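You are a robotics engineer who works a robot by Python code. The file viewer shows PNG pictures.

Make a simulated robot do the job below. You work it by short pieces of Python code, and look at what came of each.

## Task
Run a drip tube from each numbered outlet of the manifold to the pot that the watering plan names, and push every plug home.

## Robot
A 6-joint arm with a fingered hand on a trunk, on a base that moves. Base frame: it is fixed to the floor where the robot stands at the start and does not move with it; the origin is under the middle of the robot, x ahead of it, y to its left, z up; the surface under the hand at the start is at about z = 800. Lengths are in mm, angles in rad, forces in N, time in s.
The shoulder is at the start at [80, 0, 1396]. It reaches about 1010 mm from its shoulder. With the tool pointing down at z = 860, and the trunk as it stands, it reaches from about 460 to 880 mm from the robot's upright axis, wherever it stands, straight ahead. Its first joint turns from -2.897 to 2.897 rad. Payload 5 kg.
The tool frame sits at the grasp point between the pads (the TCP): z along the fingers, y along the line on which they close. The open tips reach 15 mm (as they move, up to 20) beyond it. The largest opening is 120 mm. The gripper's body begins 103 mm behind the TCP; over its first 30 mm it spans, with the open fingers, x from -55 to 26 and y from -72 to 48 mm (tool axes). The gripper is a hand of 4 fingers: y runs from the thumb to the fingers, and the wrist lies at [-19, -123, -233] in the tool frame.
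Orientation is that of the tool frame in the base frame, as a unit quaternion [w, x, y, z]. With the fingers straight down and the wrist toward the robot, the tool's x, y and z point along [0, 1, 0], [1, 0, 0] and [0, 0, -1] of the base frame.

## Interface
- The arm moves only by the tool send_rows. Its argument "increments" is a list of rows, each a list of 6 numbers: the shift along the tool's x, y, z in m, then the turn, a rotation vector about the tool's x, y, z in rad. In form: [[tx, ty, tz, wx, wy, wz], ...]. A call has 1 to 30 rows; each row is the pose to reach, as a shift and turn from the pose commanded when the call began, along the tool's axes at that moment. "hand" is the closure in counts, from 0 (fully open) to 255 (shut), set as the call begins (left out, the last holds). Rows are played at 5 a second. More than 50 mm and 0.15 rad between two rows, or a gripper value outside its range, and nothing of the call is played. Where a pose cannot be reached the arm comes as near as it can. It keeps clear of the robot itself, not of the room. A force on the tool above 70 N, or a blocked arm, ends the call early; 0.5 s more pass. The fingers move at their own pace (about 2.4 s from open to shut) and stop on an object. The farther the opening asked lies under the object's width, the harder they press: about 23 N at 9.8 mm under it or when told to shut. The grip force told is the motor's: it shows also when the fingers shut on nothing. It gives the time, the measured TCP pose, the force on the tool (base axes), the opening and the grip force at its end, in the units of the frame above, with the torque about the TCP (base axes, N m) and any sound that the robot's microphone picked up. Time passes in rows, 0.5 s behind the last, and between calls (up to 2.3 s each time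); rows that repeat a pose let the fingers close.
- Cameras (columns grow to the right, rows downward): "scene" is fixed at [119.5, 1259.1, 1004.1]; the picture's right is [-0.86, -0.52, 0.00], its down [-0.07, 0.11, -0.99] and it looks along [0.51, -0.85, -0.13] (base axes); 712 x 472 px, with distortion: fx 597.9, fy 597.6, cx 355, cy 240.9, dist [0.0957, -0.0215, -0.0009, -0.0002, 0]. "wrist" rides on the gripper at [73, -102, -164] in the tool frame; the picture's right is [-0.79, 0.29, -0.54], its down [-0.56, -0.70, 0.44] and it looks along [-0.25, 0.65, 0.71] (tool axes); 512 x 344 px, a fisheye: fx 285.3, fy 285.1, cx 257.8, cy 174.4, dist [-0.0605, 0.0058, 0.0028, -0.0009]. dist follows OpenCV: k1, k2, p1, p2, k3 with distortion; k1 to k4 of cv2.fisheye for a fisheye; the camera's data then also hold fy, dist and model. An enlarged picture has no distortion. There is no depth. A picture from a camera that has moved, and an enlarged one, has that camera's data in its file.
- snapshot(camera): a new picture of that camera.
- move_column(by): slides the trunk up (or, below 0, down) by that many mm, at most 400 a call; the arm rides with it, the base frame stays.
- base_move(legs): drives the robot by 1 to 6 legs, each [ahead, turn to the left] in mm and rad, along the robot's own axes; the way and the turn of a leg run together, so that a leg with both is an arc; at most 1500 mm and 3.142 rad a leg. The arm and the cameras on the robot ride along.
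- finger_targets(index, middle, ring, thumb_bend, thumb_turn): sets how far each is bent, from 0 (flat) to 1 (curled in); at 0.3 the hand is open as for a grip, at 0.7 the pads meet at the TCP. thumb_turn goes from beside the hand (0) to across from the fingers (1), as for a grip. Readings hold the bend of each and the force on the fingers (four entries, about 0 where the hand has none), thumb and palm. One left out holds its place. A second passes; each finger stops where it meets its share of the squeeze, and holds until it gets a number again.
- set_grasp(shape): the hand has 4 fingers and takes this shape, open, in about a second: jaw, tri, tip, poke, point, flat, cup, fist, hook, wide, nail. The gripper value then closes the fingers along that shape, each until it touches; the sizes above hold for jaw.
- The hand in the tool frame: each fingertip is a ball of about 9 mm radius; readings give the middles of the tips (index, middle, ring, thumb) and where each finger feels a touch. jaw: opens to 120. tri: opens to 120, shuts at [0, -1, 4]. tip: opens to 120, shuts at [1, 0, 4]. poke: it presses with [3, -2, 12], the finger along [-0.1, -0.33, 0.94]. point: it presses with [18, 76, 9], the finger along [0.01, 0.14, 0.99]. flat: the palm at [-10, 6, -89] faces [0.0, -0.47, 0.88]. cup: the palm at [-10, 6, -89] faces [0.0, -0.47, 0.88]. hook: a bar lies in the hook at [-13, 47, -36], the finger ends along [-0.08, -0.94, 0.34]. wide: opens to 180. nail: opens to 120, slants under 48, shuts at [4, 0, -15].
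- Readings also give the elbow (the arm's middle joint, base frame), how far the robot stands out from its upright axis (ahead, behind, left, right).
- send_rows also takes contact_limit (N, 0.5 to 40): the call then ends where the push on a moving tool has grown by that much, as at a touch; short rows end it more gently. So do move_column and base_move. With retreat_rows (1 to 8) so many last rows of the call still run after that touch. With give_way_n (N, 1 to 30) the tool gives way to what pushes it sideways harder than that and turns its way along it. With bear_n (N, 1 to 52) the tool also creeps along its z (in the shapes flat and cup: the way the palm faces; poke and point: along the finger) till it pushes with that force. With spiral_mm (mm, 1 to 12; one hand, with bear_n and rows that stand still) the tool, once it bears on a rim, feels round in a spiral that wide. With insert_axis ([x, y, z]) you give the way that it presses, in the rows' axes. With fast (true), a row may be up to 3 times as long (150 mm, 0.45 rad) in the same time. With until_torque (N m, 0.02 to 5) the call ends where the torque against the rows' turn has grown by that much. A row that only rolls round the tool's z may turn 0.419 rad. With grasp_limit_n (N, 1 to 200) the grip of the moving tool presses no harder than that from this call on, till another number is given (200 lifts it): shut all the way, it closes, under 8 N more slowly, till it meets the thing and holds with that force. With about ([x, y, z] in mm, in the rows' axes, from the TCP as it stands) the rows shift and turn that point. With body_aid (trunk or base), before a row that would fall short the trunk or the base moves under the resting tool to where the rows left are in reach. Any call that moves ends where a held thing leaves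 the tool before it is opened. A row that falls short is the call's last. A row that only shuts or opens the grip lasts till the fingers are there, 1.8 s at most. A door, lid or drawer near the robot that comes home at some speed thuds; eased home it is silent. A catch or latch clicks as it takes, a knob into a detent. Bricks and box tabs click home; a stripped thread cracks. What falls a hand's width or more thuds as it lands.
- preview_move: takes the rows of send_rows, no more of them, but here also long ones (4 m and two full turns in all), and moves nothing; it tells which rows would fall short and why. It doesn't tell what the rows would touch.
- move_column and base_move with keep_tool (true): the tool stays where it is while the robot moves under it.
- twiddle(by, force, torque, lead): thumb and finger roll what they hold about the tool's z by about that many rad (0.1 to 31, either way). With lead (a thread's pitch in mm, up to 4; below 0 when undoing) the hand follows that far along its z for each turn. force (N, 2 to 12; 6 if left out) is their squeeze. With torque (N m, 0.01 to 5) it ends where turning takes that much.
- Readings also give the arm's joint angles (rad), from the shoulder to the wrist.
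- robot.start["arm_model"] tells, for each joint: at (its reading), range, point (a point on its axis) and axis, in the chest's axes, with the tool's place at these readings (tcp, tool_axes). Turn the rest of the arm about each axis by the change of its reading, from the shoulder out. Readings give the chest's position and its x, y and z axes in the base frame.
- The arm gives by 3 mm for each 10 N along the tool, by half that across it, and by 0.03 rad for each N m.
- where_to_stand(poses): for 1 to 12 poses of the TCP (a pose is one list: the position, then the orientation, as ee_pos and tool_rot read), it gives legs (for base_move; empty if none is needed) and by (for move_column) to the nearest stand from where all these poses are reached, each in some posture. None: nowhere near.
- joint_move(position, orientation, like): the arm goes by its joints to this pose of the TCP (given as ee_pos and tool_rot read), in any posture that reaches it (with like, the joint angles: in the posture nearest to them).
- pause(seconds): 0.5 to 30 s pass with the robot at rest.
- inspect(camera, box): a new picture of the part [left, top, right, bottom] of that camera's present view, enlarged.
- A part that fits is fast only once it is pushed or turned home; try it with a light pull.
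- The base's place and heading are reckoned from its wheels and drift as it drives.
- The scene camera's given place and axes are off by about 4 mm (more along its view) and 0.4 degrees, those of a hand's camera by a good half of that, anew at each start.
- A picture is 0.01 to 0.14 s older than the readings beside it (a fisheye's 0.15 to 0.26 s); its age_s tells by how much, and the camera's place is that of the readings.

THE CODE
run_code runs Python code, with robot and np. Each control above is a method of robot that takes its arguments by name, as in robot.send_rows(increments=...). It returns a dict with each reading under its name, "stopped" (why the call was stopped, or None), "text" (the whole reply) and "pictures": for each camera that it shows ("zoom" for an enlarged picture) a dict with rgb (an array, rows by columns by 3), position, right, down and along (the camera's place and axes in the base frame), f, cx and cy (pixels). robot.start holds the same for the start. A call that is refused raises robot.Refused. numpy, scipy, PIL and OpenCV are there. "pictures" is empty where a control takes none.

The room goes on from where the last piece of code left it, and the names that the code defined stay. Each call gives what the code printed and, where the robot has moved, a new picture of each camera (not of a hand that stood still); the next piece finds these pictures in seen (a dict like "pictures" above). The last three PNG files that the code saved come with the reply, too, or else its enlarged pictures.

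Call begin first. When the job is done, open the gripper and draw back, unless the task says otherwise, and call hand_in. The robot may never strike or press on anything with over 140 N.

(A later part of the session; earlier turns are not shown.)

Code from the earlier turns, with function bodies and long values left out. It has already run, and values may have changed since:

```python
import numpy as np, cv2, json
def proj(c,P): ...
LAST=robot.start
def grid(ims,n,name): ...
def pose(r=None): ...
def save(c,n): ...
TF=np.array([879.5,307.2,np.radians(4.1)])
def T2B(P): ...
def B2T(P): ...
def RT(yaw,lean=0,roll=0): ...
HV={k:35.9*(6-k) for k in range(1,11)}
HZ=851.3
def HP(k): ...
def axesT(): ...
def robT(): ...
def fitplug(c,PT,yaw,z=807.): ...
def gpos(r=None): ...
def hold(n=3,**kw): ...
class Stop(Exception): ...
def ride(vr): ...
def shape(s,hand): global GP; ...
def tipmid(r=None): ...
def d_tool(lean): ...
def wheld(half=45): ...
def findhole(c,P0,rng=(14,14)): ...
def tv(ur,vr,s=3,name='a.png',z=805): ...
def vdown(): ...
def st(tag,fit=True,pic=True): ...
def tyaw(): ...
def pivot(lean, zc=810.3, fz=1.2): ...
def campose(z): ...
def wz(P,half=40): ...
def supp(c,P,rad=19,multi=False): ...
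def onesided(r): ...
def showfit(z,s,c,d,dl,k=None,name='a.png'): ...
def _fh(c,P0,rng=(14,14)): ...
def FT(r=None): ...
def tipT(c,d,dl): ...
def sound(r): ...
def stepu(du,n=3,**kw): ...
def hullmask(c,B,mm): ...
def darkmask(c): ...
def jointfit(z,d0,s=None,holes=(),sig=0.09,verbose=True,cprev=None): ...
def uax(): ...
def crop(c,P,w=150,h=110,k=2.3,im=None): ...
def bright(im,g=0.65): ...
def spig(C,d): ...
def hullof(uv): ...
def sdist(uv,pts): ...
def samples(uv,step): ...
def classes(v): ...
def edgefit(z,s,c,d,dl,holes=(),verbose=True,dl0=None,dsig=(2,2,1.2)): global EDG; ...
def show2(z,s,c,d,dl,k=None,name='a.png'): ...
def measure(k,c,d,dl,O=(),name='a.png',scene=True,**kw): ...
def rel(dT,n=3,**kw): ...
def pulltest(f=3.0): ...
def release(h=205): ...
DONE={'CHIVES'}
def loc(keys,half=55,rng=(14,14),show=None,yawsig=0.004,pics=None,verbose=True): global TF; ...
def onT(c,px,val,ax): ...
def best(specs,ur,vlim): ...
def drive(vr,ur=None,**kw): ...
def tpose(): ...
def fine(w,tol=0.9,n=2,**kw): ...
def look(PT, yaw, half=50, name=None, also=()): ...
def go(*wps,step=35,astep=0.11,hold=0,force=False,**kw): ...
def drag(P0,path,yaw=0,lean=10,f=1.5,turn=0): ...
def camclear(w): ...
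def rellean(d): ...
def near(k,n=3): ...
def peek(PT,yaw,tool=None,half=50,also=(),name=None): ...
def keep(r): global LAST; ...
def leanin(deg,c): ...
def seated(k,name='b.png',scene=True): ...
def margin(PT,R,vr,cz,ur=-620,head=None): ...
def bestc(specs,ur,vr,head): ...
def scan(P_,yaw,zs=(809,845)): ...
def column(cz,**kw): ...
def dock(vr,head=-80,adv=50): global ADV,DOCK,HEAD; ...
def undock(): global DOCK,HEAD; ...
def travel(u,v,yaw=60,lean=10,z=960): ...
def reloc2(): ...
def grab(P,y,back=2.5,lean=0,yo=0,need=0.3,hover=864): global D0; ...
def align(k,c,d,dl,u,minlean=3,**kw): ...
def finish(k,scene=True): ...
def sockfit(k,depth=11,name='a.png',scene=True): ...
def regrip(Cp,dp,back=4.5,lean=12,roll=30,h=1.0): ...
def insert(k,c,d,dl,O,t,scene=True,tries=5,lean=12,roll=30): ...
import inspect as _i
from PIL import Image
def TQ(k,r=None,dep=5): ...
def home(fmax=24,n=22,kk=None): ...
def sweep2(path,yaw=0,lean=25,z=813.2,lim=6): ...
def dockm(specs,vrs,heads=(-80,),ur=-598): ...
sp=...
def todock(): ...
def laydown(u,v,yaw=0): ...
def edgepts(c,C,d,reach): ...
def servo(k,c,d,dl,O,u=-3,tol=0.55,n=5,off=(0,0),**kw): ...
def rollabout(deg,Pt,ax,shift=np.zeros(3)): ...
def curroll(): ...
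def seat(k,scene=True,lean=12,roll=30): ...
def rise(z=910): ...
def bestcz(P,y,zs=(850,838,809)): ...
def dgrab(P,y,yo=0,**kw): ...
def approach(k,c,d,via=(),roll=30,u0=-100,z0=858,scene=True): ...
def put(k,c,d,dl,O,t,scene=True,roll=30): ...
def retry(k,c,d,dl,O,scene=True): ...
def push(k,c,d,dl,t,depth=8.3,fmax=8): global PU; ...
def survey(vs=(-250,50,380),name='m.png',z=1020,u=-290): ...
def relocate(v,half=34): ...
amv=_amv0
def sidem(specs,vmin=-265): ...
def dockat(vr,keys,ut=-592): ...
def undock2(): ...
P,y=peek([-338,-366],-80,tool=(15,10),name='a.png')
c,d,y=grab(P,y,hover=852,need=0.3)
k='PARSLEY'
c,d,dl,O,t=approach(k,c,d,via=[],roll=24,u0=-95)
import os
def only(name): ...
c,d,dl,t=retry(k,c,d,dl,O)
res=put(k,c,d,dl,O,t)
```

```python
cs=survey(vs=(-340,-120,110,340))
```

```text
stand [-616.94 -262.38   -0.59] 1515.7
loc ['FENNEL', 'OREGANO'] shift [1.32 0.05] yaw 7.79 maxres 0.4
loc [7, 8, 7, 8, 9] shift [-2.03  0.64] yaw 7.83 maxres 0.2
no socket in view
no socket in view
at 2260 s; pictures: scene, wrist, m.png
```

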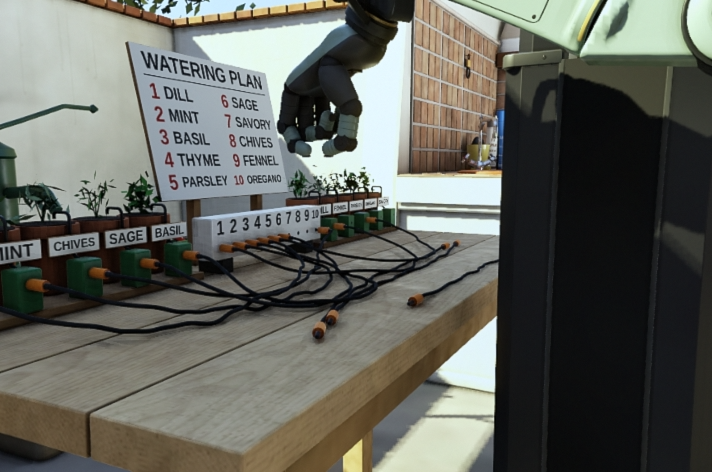

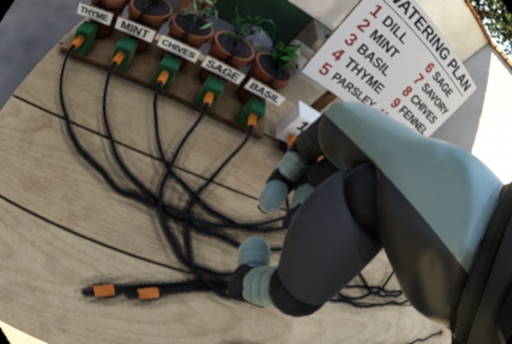

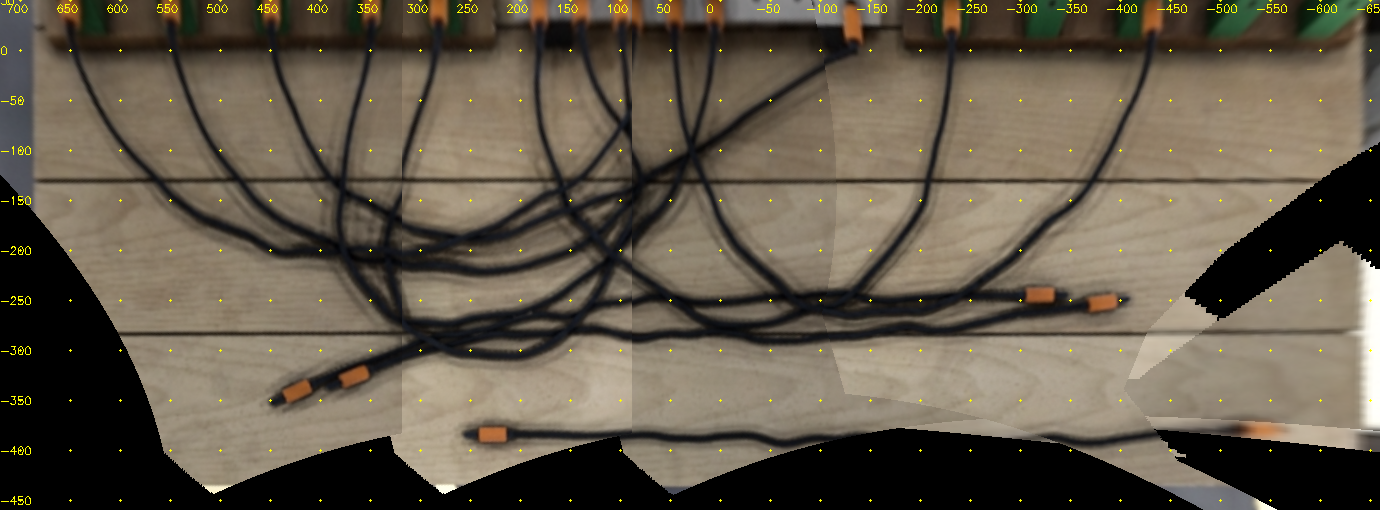

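```python
amv(([-290,300,930],70,5))
drive(-100,keep_tool=True);print(robT(),LAST['stopped'])
amv(([-372,205,905],70,5),hold=2);relocate(200,45)
z=wz(T2B([-384,228,807]),50);P,y,e,im=fitplug(z,[-384,228],90)
c,d,y=grab(P,y)
k=7
amv(([-375,215,875],80,4,2),([-320,150,940],55,8,6),([-200,50,955],22,10,12),([-110,-20,915],3,8,18),step=22,astep=0.08,need=0.3)
print(FT(),LAST['opening'])
c,d,dl,O,t=approach(k,c,d,via=[([-92,-45,885],0,8,18)],roll=18,u0=-85,z0=868)
only('a.png')
```

```text
[-623.56 -103.99   -0.03] None
stand [-618.55 -166.66   -0.03] 1517.9
loc [7, 8, 9] shift [ 7.39 -0.93] yaw 7.86 maxres 0.3
plug [-390.21  224.33  807.  ] yaw 90.9 rms 0.14
plug [-390.94  224.87  807.  ] yaw 90.4 rms 0.19
bear [810.74 812.57] [0.27, -0.39, 1.77] [3.5, 0.0, 0.1, 0.0, 0.1, 0.0]
shut 8.6 4.9 [810.33 811.88] [0.71, -0.17, 2.99]
edge: plug-tips [0.73 0.79 4.21] ahead 0.4 rel -2.5/-8.8 | yaw 99.4 pitch 2.5 tipT [-398.42  255.17  832.3 ] dl [0. 0. 0.] n [(70, 43)] cost 6.9
held 5.7 22.8
[-0.49 -0.64 -0.6 ] 5.3
loc [7, 8] shift [-6.15  1.71] yaw 7.86 maxres 0.1
edge: plug-tips [1.83 0.08 3.77] ahead 1.7 rel -2.4/-2.6 | yaw -0.5 pitch 10.9 tipT [-48.92 -35.91 871.86] dl [-0.24 -0.03  0.34] n [(70, 35), (51, 33)] cost 13.2
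edge: plug-tips [1.38 0.83 4.92] ahead 1.2 rel -1.9/-2.4 | yaw -0.2 pitch 4.9 tipT [ -8.96 -35.57 851.96] dl [ 0.63  0.38 -0.68] n [(70, 46), (33, 32)] cost 13.6
tip err [-3.83  0.93 -0.04] dir [-2.11  3.64] open 4.5
at 2299 s; pictures: scene, wrist, c.png
```

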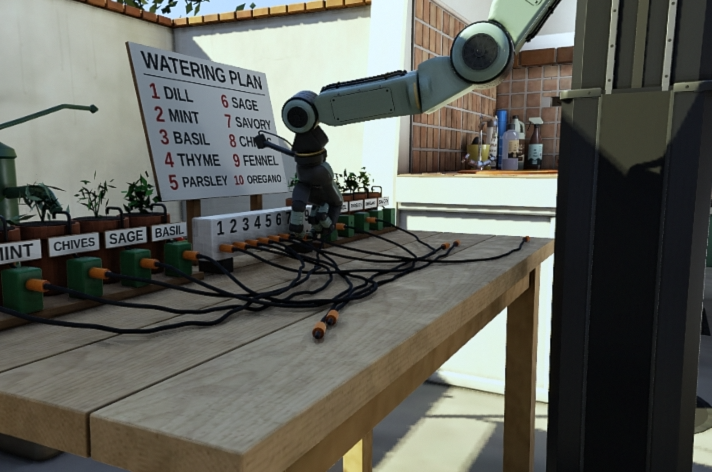

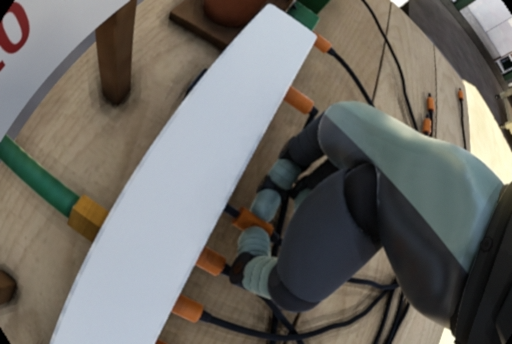

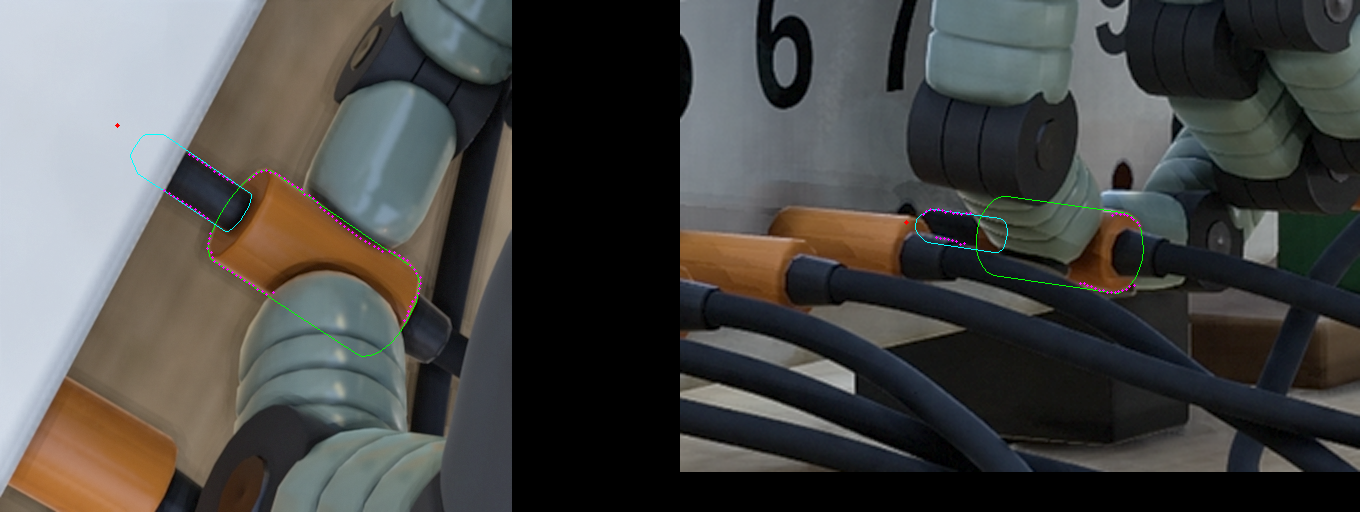

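```python
c,d,dl,t=retry(k,c,d,dl,O)
res=put(k,c,d,dl,O,t,roll=27)
if res=='snap': only('b.png')
```

```text
edge: plug-tips [1.79 0.26 3.62] ahead 1.7 rel -1.2/-0.1 | yaw -2.0 pitch 3.5 tipT [ -3.86 -34.99 851.23] dl [ 0.22 -0.09 -0.82] n [(71, 22), (24, 19)] cost 12.9
tip err [-2.86 -0.44  0.45] dir [-2.28  3.57] open 4.5
1.0:0.1(0.1,-0.3) 0.7:-0.2(0.2,-0.6) 4.3:-0.3(-0.6,-0.2) 6.2:0.5(-0.3,-0.8) 6.3:2.4(-0.9,-0.9) 5.9:3.4(-1.1,-0.5) 7.7:5.3(-1.2,0.6) 10.7:5.5(-0.1,0.6) [-5.45 -0.06  0.61]
parked 10.741595288061339
7 depth 10.7 yaw -2.1 pitch -1.3 dl [ 0.04  0.47 -0.26] [57, 8]
regrip 7.9 23.0 [-0.93 -1.24  0.26]
3.0(-2.2,-0.1|44,-11) 7.4(-1.9,-0.1|75,-31) 8.7(-2.3,-0.2|38,-53) 10.8(-3.0,0.1|59,-18) 10.2(-3.4,-0.6|28,28) 12.5(-4.3,0.6|84,27) 13.3(-2.7,0.6|31,37) 15.6(-2.9,0.9|153,31) 8.8(-2.2,-1.0|92,4) ['heard: snap']
snap
pull [ 4.48 -2.62 -2.82] []
loc [8, 9, 8, 9] shift [1.49 0.53] yaw 7.86 maxres 0.1
holds True
at 2339 s; pictures: scene, wrist, c.png
```

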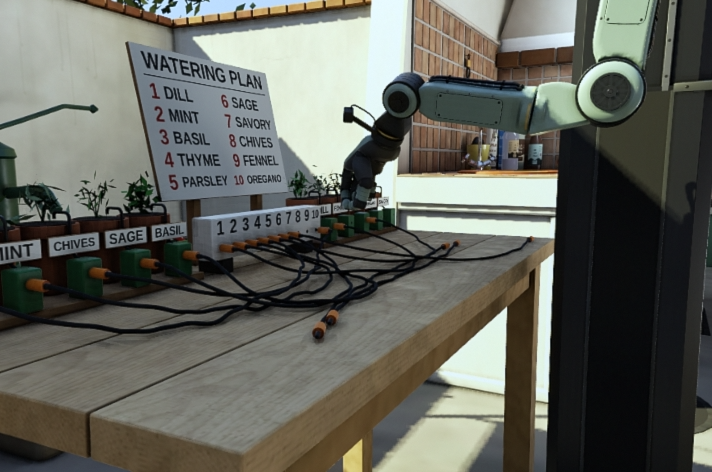

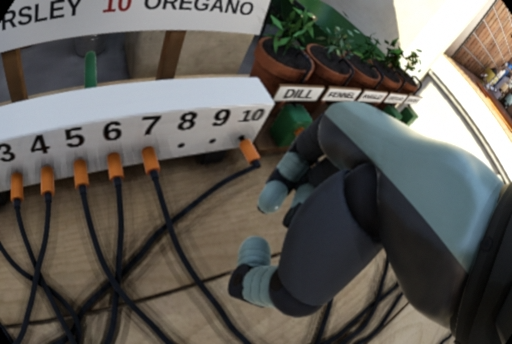

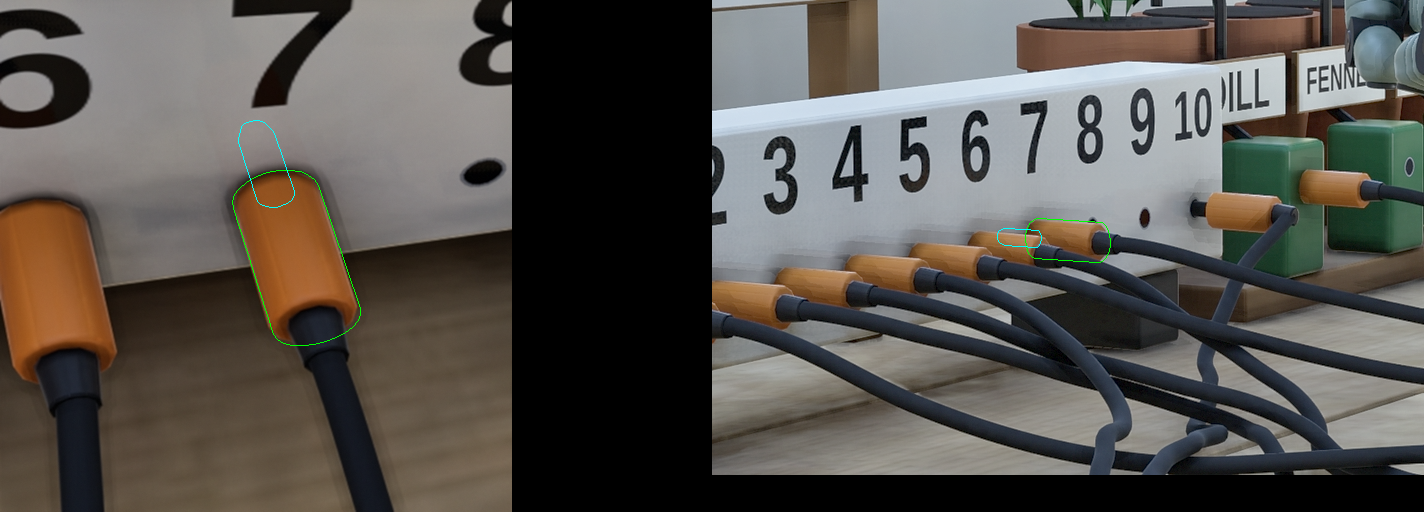

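```python
def regpose(Cp,dp,back=4.5,lean=12,roll=30,h=1.0):
    R=RT(0,lean,roll);g=Cp-back*dp-h*R[:,2];return (g-R@np.array([3.4,-1.0,-15.5]),R)
def onto(k,depth,scene=True,lean=12,roll=30,back=4.5):
    eu,ev=axesT()
    amv(([-75,HV[k]-15,890],0,lean,roll),also=[([-20,HV[k],851],0,lean,roll)],hold=2,need=0.4)
    dep,Cp,dp=sockfit(k,depth,scene=scene,name=None);p,R=regpose(Cp,dp,back,lean,roll)
    up=-R[:,2]-eu*(-R[:,2]@eu);up/=np.linalg.norm(up)
    r=go((p+30*up-30*eu+[0,0,8],R),(p+22*up-3*eu,R),(p+8*up-2*eu,R),step=8,force=True,contact_limit=4,hold=2)
    if r['stopped']: raise Stop(r['stopped'])
    dep,Cp,dp=sockfit(k,dep,scene=scene);return dep,Cp,dp
dep,Cp,dp=onto(10,9.6)
```

```text
10 depth 8.0 yaw 3.6 pitch 2.5 dl [ 1.02 -1.28 -1.13] [108, 59]
10 depth 8.3 yaw 3.2 pitch 2.4 dl [ 0.18 -1.3  -1.04] [86, 56]
at 2345 s; pictures: scene, wrist, a.png
```

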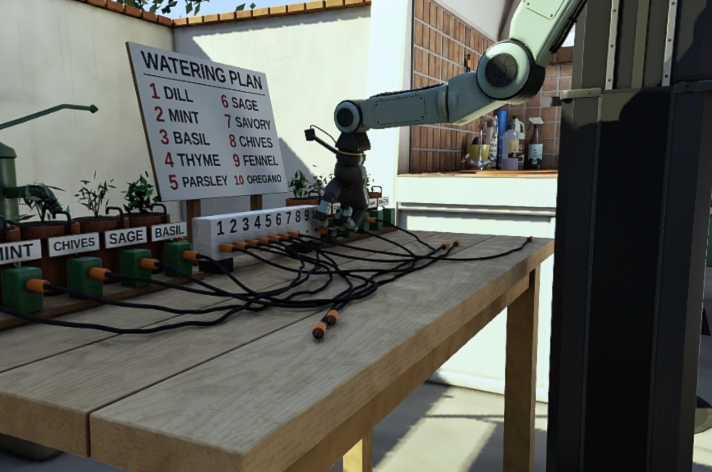

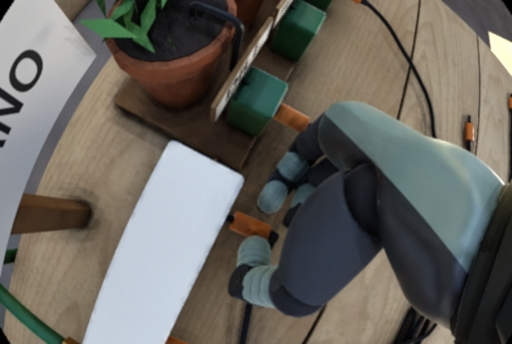

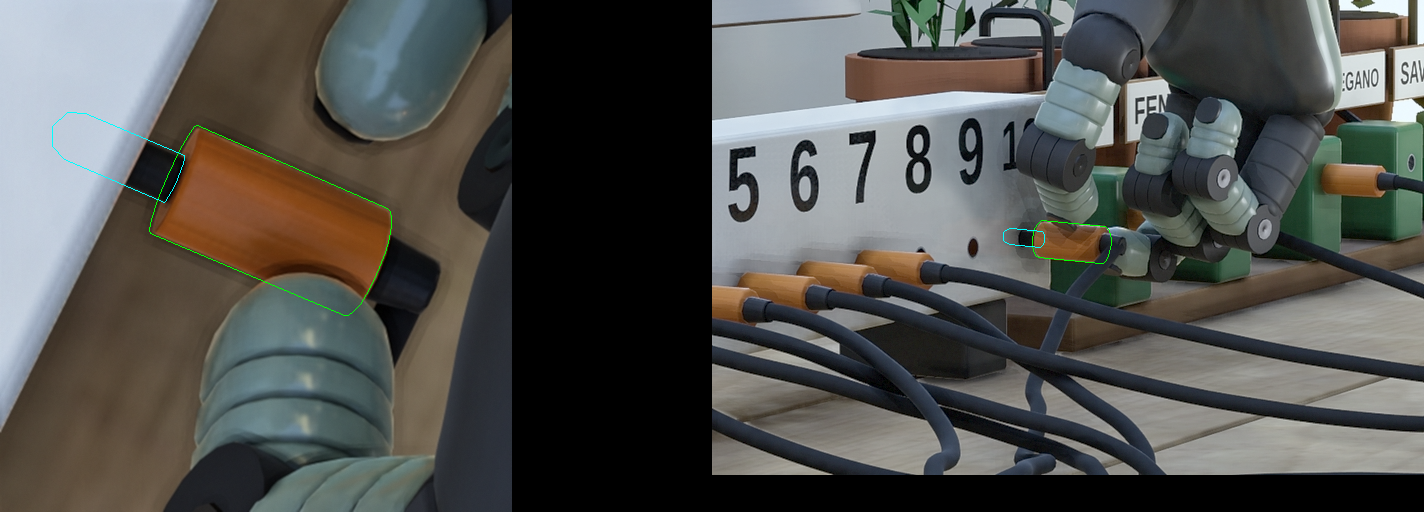

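```python
regrip(Cp,dp,back=3.5,h=1.8)
log=[]
for i in range(7):
    f=FT();r=rel([-3,*np.clip(0.25*f[1:],-1,1)],1);log.append(FT().round(1))
    if r['stopped'] or FT()[0]>10: break
print(log,r['stopped'],LAST['opening'])
assert FT()[0]<1.5 and not r['stopped']
DONE.discard(10)
z=wheld();c,d,dl=jointfit(z,d_tool(12),None,verbose=False,sig=0.08);c,d,dl=measure(10,c,d,np.zeros(3),(),name='g.png')
k=8
amv(([-130,-135,868],0,12,26),([-112,-88,870],0,12,22),step=12,need=0.3);print(FT())
c,d,dl,O,t=approach(k,c,d,via=[],roll=22,u0=-85,z0=864)
only('a.png')
```

```text
regrip 5.5 22.7 [-0.75 -1.32 -0.09]
[array([ 3. , -0.5,  0.5]), array([-0.8,  0.2,  0.1]), array([-0.2, -0.4, -0.8]), array([-0.5,  0.2, -1.4]), array([ 0.1, -0.3, -0.4]), array([-0.5,  0.2,  0.3]), array([ 0.1,  0.1, -0.1])] None 5.1
edge: plug-tips [0.72 0.84 3.57] ahead 1.5 rel 13.7/-4.1 | yaw 4.5 pitch 0.4 tipT [ -12.25 -141.67  850.03] dl [-1.72 -0.5  -1.44] n [(73, 49), (40, 36)] cost 16.1
[ 0.1  -0.01  0.1 ]
loc [8, 9] shift [17.85 -1.44] yaw 7.86 maxres 18.2
loc [8, 9, 8, 9, 10, 9, 10] shift [ -5.08 -14.11] yaw 7.81 maxres 14.3
edge: plug-tips [0.68 0.06 3.37] ahead 1.3 rel 10.7/-8.8 | yaw 5.5 pitch 9.5 tipT [-64.64 -50.22 870.4 ] dl [ 0.65 -0.99 -1.93] n [(74, 48), (23, 35)] cost 21.2
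edge: plug-tips [ 1.26 -0.32  2.62] ahead 1.8 rel 11.9/-4.4 | yaw -4.0 pitch -2.5 tipT [-10.5  -75.87 852.44] dl [ 0.65 -0.98 -2.27] n [(73, 16), (32, 29)] cost 15.5
edge: plug-tips [0.4  0.16 2.82] ahead 1.0 rel 11.6/-1.4 | yaw -2.7 pitch -0.8 tipT [-10.48 -75.34 851.96] dl [ 1.16 -0.66 -2.44] n [(73, 28), (20, 30)] cost 16.4
tip err [-0.25  0.53  1.71] dir [ 1.38 -1.84] open 4.4
at 2367 s; pictures: scene, wrist, c.png
```

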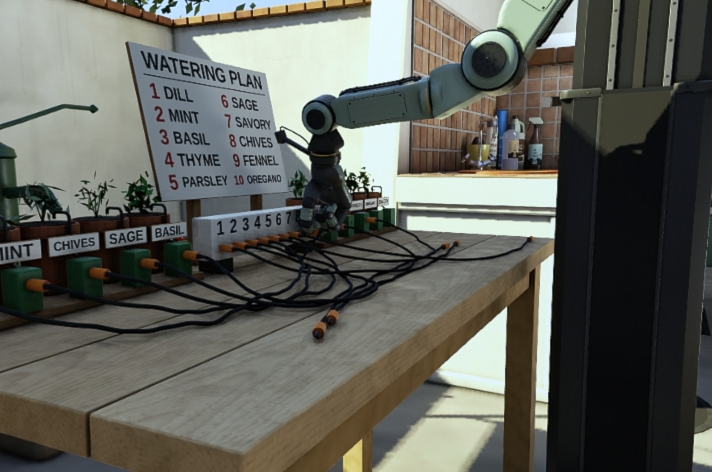

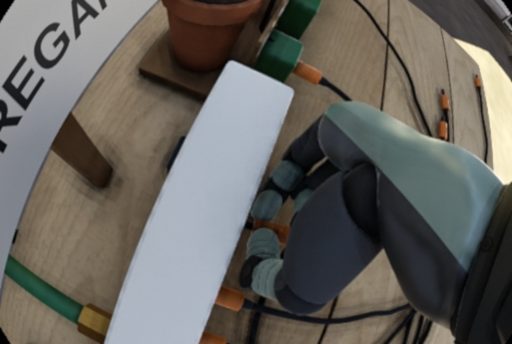

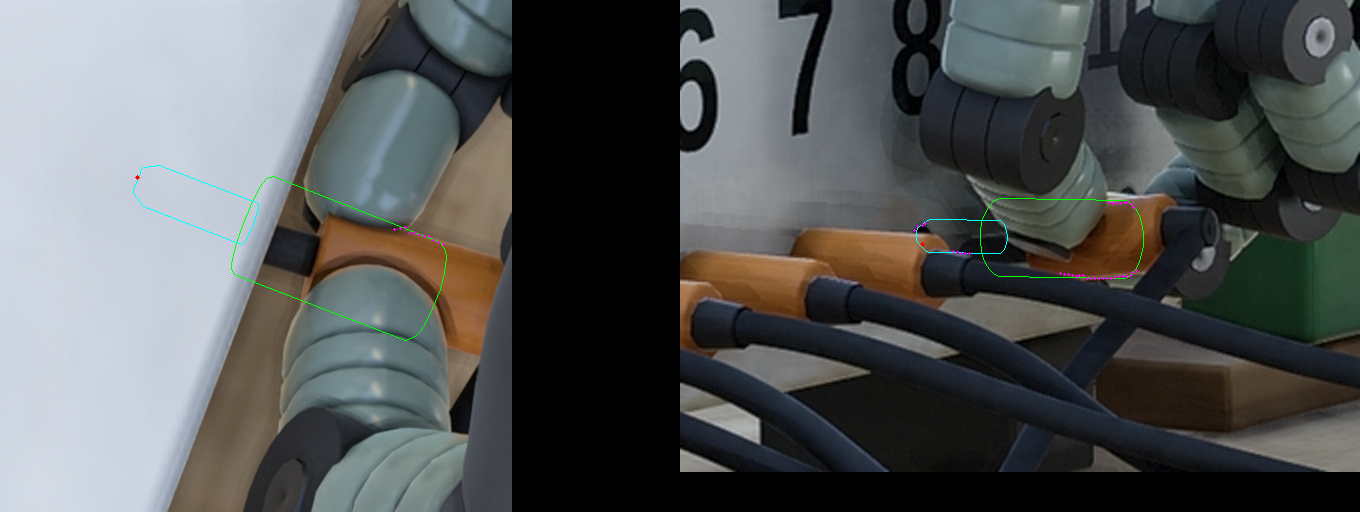

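```python
print(FT(),LAST['opening'],LAST['finger forces'],TF)
r=rel([-12,0,0],1,step=4);print(FT())
TF[0]-=17.85-5.08;TF[1]-=-1.44-14.11;TF[2]=np.radians(7.86)
r=rel([-55,-5,10],2,step=10);print(FT(),gpos(),LAST['opening'],r['stopped'])
z=wz(HP(9),55);im=z['rgb'].copy()
for j in (7,8,9,10): cv2.circle(im,tuple(proj(z,HP(j))[0].astype(int)),3,(255,0,0),-1)
grid([im,wheld()['rgb']],2,'a.png')
```

```text
[-15.53  -1.81  -0.43] 4.4 [20.8, 0.0, 0.0, 0.0, 20.9, 0.0] [881.62 331.86   0.14]
[-0.64 -0.22  0.2 ]
[-0.25 -0.17  0.33] [-81.81 -94.54 866.07] 4.3 None
at 2370 s; pictures: scene, wrist, a.png
```

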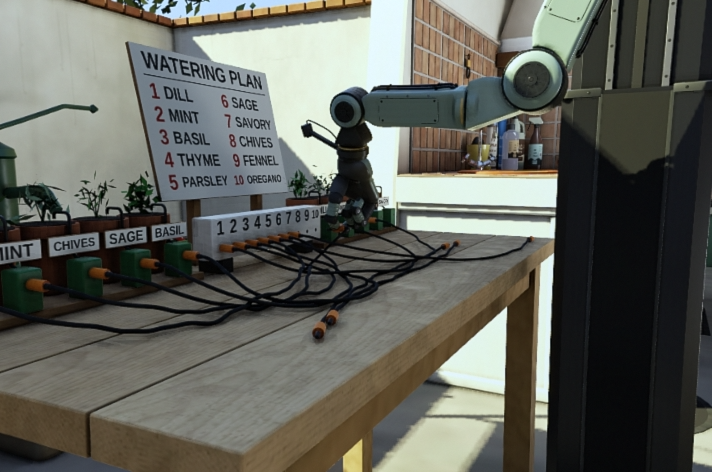

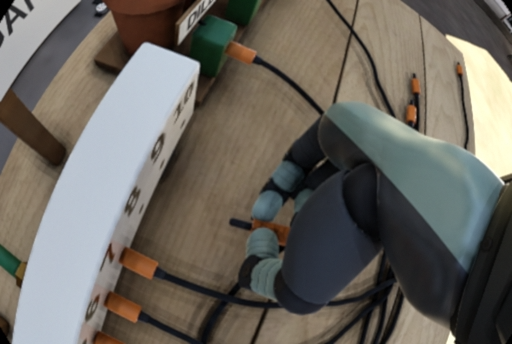

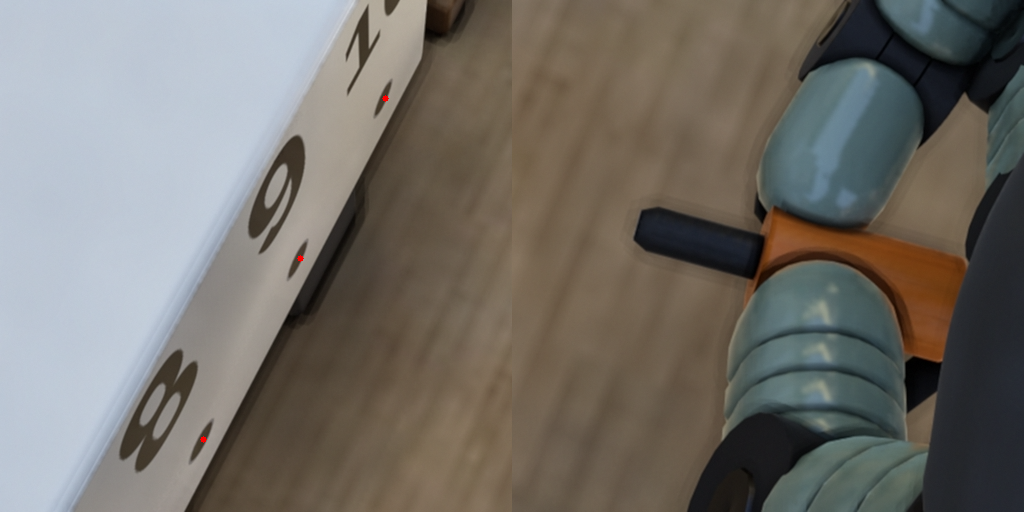

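```python
def safeloc(keys,half=50,rng=(7,7),maxshift=6,**kw):
    global TF
    T0=TF.copy();O=loc(keys,half=half,rng=rng,**kw)
    if not O or np.linalg.norm(HP(O[0][1])[:2]-(T0[:2]+HV[O[0][1]]*np.array([-np.sin(T0[2]),np.cos(T0[2])])))>maxshift:
        TF=T0;print('loc rejected');return None
    return O
exec(_i.getsource(approach).replace("O=loc([k],half=50,rng=(15,15))","O=safeloc([k],rng=(8,8),maxshift=8)").replace("zs=[wz(HP(j),45) for j in near(k,3)];O=loc(None,pics=zs,rng=(16,16),show='b.png')\n        if not O: raise Stop('no holes seen')","raise Stop('no holes seen')"))
def servo(k,c,d,dl,O,u=-3,tol=0.55,n=5,off=(0,0),**kw):
    for i in range(n):
        c,d,dl=measure(k,c,d,dl,O,**kw);p,R=EDG[0][0]['pose'];t=B2T(p+R@(c+29*d)-dl)
        e=np.array([u,HV[k]+off[0],HZ+off[1]])-t
        if FT()[0]<-2.5: rel([-6,0,0],1);raise Stop('touching while aiming')
        if np.hypot(e[1],e[2])<tol and abs(e[0])<1.8 or i==n-1: break
        if np.hypot(e[1],e[2])>6 or abs((R@d)[2])>0.27: raise Stop('fit doubtful %s'%e)
        rel(e*np.array([1,0.9,0.9]))
    return c,d,dl,t
O=safeloc([9],half=55,rng=(5,5),show='b.png')
d=d_tool(22);c=tipmid()+[0,0,3]-7*d
for i in range(3): c,d,dl=measure(k,c,d,np.zeros(3),O or (),name='a.png')
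```

```text
loc [8, 9, 10] shift [0.06 0.25] yaw 7.87 maxres 0.1
edge: plug-tips [-8.15  1.11  2.17] ahead -7.0 rel 20.3/-7.2 | yaw 6.1 pitch -6.8 tipT [-60.66 -88.82 859.81] dl [-0.12  0.07  0.41] n [(41, 50), (32, 34)] cost 13.5
edge: plug-tips [-8.21  1.15  2.2 ] ahead -7.1 rel 19.5/-7.8 | yaw 6.3 pitch -5.9 tipT [-60.6  -88.75 860.06] dl [-0.2   0.06  0.57] n [(42, 50), (36, 35)] cost 13.8
edge: plug-tips [-8.19  1.13  2.17] ahead -7.1 rel 19.6/-7.7 | yaw 6.3 pitch -6.1 tipT [-60.57 -88.74 860.  ] dl [-0.22  0.06  0.6 ] n [(42, 50), (37, 35)] cost 14.2
at 2370 s; pictures: b.png, a.png
```

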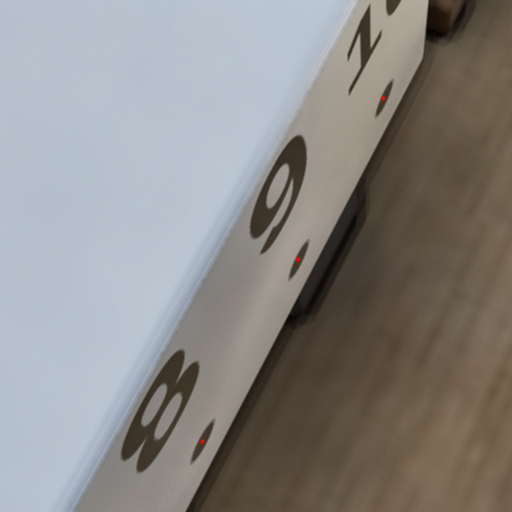

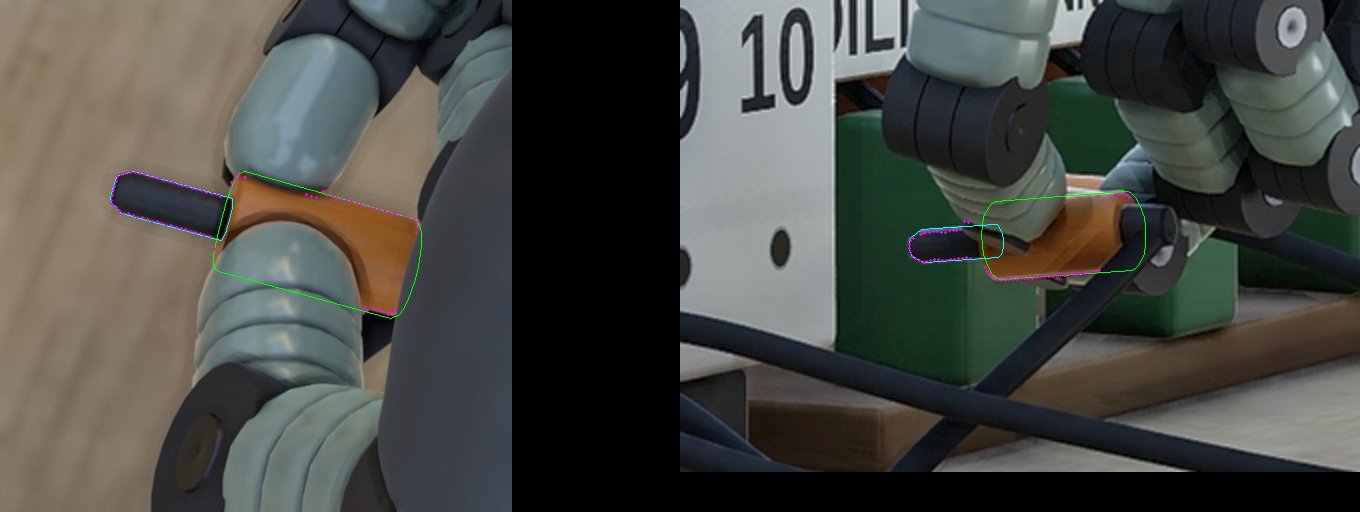

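```python
align(k,c,d,dl,-12);hold(3)
c,d,dl,t=retry(k,c,d,dl,O);print(FT(),curroll());only('g.png')
```

```text
edge: plug-tips [-8.11  1.96  2.99] ahead -7.1 rel 16.7/-12.9 | yaw 3.9 pitch 4.2 tipT [-11.62 -70.9  852.1 ] dl [-0.27 -0.13  0.26] n [(48, 48), (18, 34)] cost 17.2
edge: plug-tips [-8.2   2.37  2.95] ahead -7.2 rel 17.7/-16.7 | yaw 3.6 pitch 0.5 tipT [ -6.7  -70.96 853.78] dl [-0.68 -0.41  0.42] n [(59, 48), (32, 34)] cost 20.4
edge: plug-tips [-8.12  2.23  2.59] ahead -7.3 rel 16.5/-17.6 | yaw 0.6 pitch 1.4 tipT [ -7.95 -71.45 853.35] dl [-0.37 -0.41 -0.4 ] n [(57, 48), (20, 33)] cost 16.1
tip err [-3.24  0.25  0.26] dir [-0.59  0.63] open 3.2
[-0.04 -0.21 -0.04] 21.15499382142181
at 2381 s; pictures: scene, wrist, c.png
```

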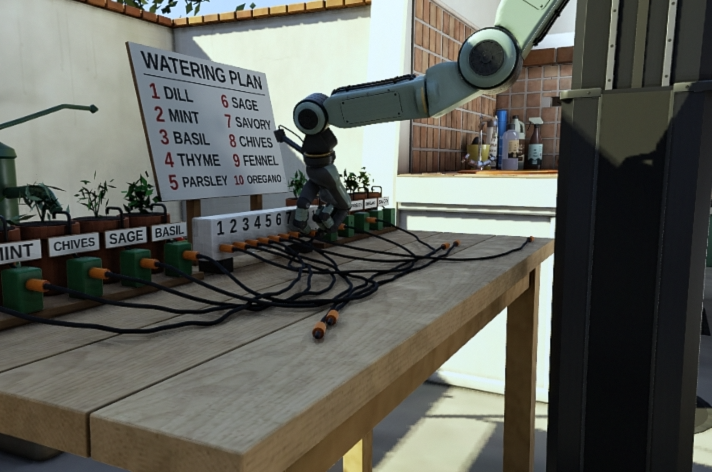

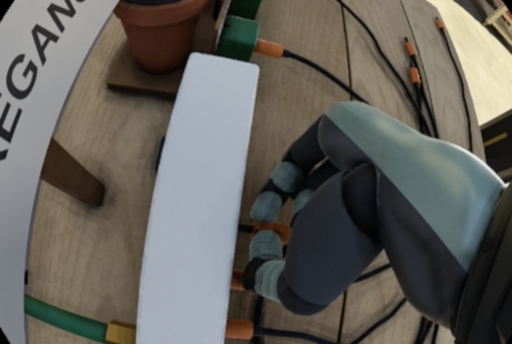

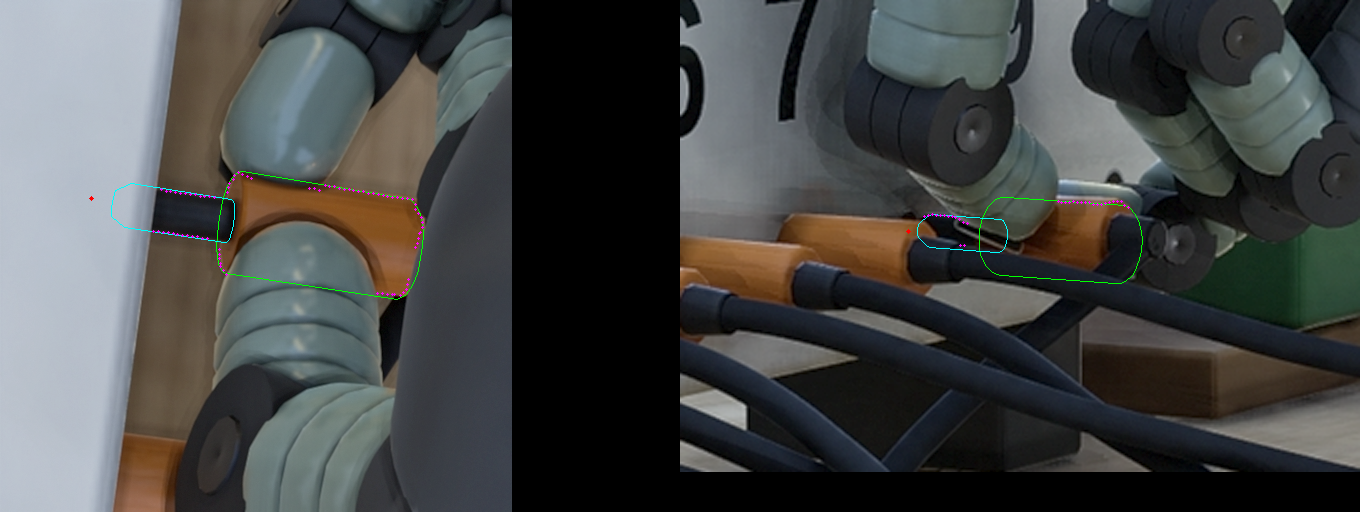

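```python
res=push(k,c,d,dl,t,depth=8.0,fmax=7);print(res,PU,LAST['opening'],LAST['finger forces'],[l for l in LAST['text'].split('\n') if 'touch' in l])
dep,Cp,dp=sockfit(k,min(max(PU,3),10))
```

```text
-1.2:0.2(-0.5,0.2) 2.2:0.1(-0.0,-0.2) 1.6:0.2(0.2,0.6) 3.7:1.0(-0.2,0.6) 5.3:2.5(0.6,0.6) 5.2:3.9(-0.2,1.1) 7.6:2.9(1.0,0.8) 9.3:2.8(0.0,1.0) [-2.81  0.05  0.99]
parked 9.314096416666134 3.5 [22.6, 0.1, 0.0, 0.1, 21.5, 0.1] ['touch: [[2.0, 3.8, -9.8], -, -, [0.0, -7.9, -12.9]]']
8 depth 10.0 yaw 2.4 pitch 3.9 dl [-0.43 -0.02  0.01] [53, 21]
at 2387 s; pictures: scene, wrist, a.png
```

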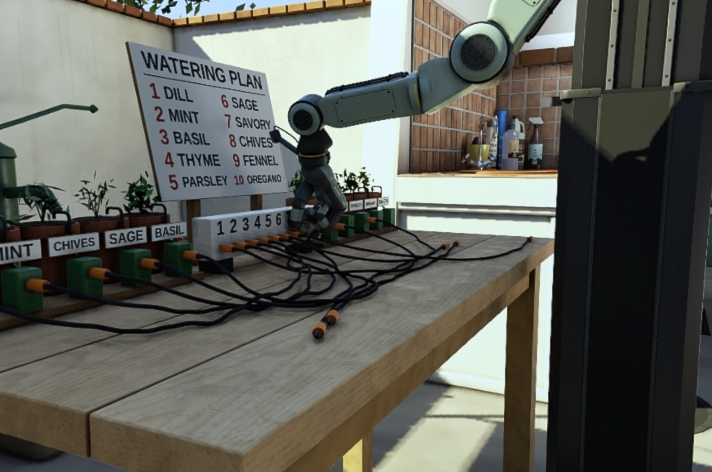

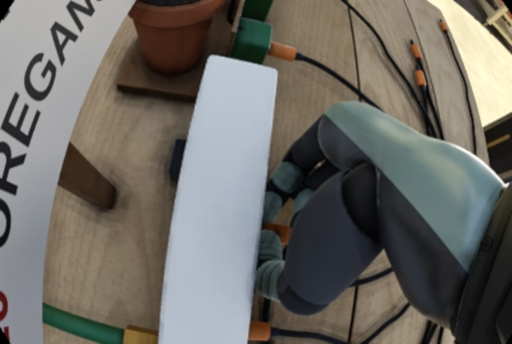

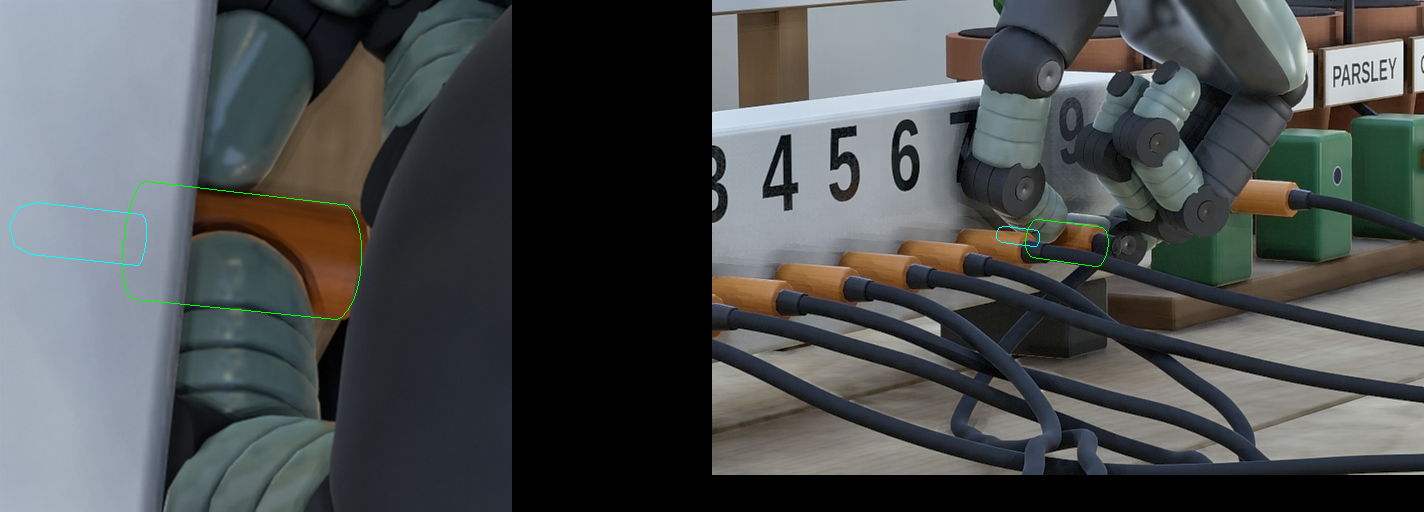

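```python
hold(4,hand=222);print(LAST['opening'],FT())
r=rel([-9,0,0.5],1,step=3);print(FT())
p,R=pose();g=p+R@np.array([3.4,-1.0,-15.5]);R1=RT(0,12,30)
hold(3,hand=208)
r=go((g-R1@np.array([3.4,-1.0,-15.5])+[0,0,1.5],R1),step=4,astep=0.05,hold=2,contact_limit=4,force=True);print(r['stopped'],FT())
hold(2,hand=205)
dep,Cp,dp=sockfit(k,9)
assert dep>5 and not r['stopped']
regrip(Cp,dp,back=5)
res=home(20,18,k);print(res)
if res=='snap': print('holds',finish(k));only('b.png')
```

```text
18.9 [-5.5  -0.42 -0.08]
[-2.09 -0.52 -0.6 ]
None [ 0.45  0.25 -0.06]
8 depth 9.0 yaw 2.8 pitch 5.1 dl [ 0.38 -0.63 -0.17] [104, 29]
regrip 6.1 22.7 [-0.92 -1.03 -0.19]
4.8(-1.8,0.0|45,-30) 7.1(-1.5,-0.2|60,-108) 9.3(-1.9,0.3|85,-31) 9.8(-1.6,0.0|106,-78) 10.9(-3.1,-0.6|84,-13) 10.7(-3.1,-0.9|89,-35) 10.9(-3.6,-1.2|50,-20) 10.1(-3.3,-1.8|70,22) ['heard: snap']
snap
pull [ 5.66 -3.86 -7.14] []
loc [9, 10, 9, 10] shift [-0.61 -1.14] yaw 7.87 maxres 0.1
holds True
at 2420 s; pictures: scene, wrist, c.png
```

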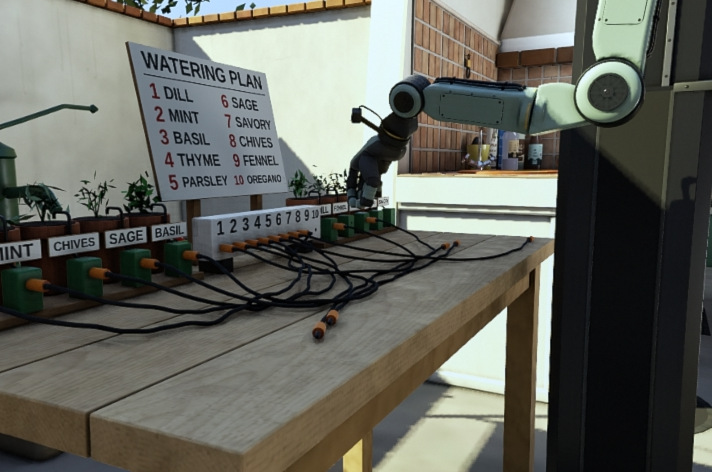

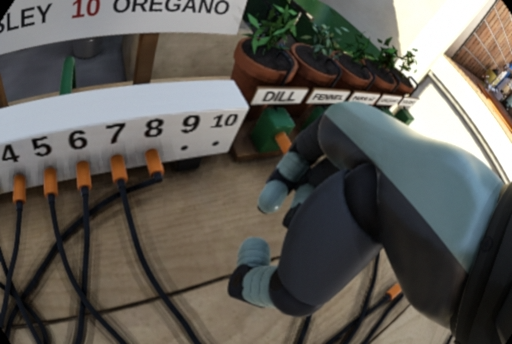

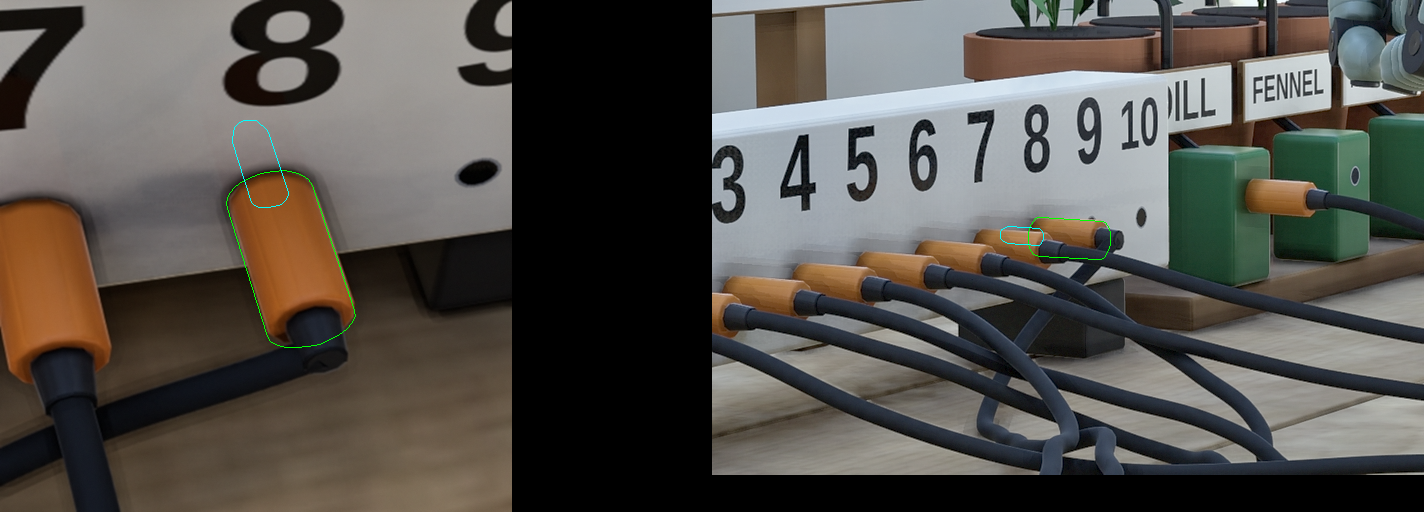

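```python
travel(-300,-400,10,10,930);hold(1);relocate(-450,40)
z=wz(T2B([-400,-520,807]),70);P,y,e,im=fitplug(z,[-400,-520],-90)
grid([im,tv((-460,-150),(-680,-250),s=1.8,name=None)],2,'a.png');print(robT())
sp=[([P[0],P[1],809],y,0),([P[0],P[1],850],y,0),([-250,-570,900],-30,5,10),([-100,-581,858],0,8,24),([-10,-581,853],0,3,24),([-10,-581,853],0,12,30),([-95,-600,905],15,10)]
dockm(sp,[-230],(-80,-60,-45),ur=-598);dockm(sp,[-230,-250],(-60,-45,-30),ur=-620)
```

```text
stand [-623.21 -266.77   -0.01] 1516.2
loc ['OREGANO', 'OREGANO', 'SAVORY'] shift [-0.78  0.06] yaw 7.92 maxres 0.3
Traceback (most recent call last):
  File "code185", line 3, in <module>
    z=wz(T2B([-400,-520,807]),70);P,y,e,im=fitplug(z,[-400,-520],-90)
                                           ~~~~~~~^^^^^^^^^^^^^^^^^^^
  File "code20", line 49, in fitplug
    i=min(cand,key=lambda i:np.linalg.norm(np.array(ndi.center_of_mass(lab==i))[::-1]-uv))
ValueError: min() iterable argument is empty
at 2426 s; pictures: scene, wrist, 3054_zoom.png, 3055_zoom.png, 3056_zoom.png
```

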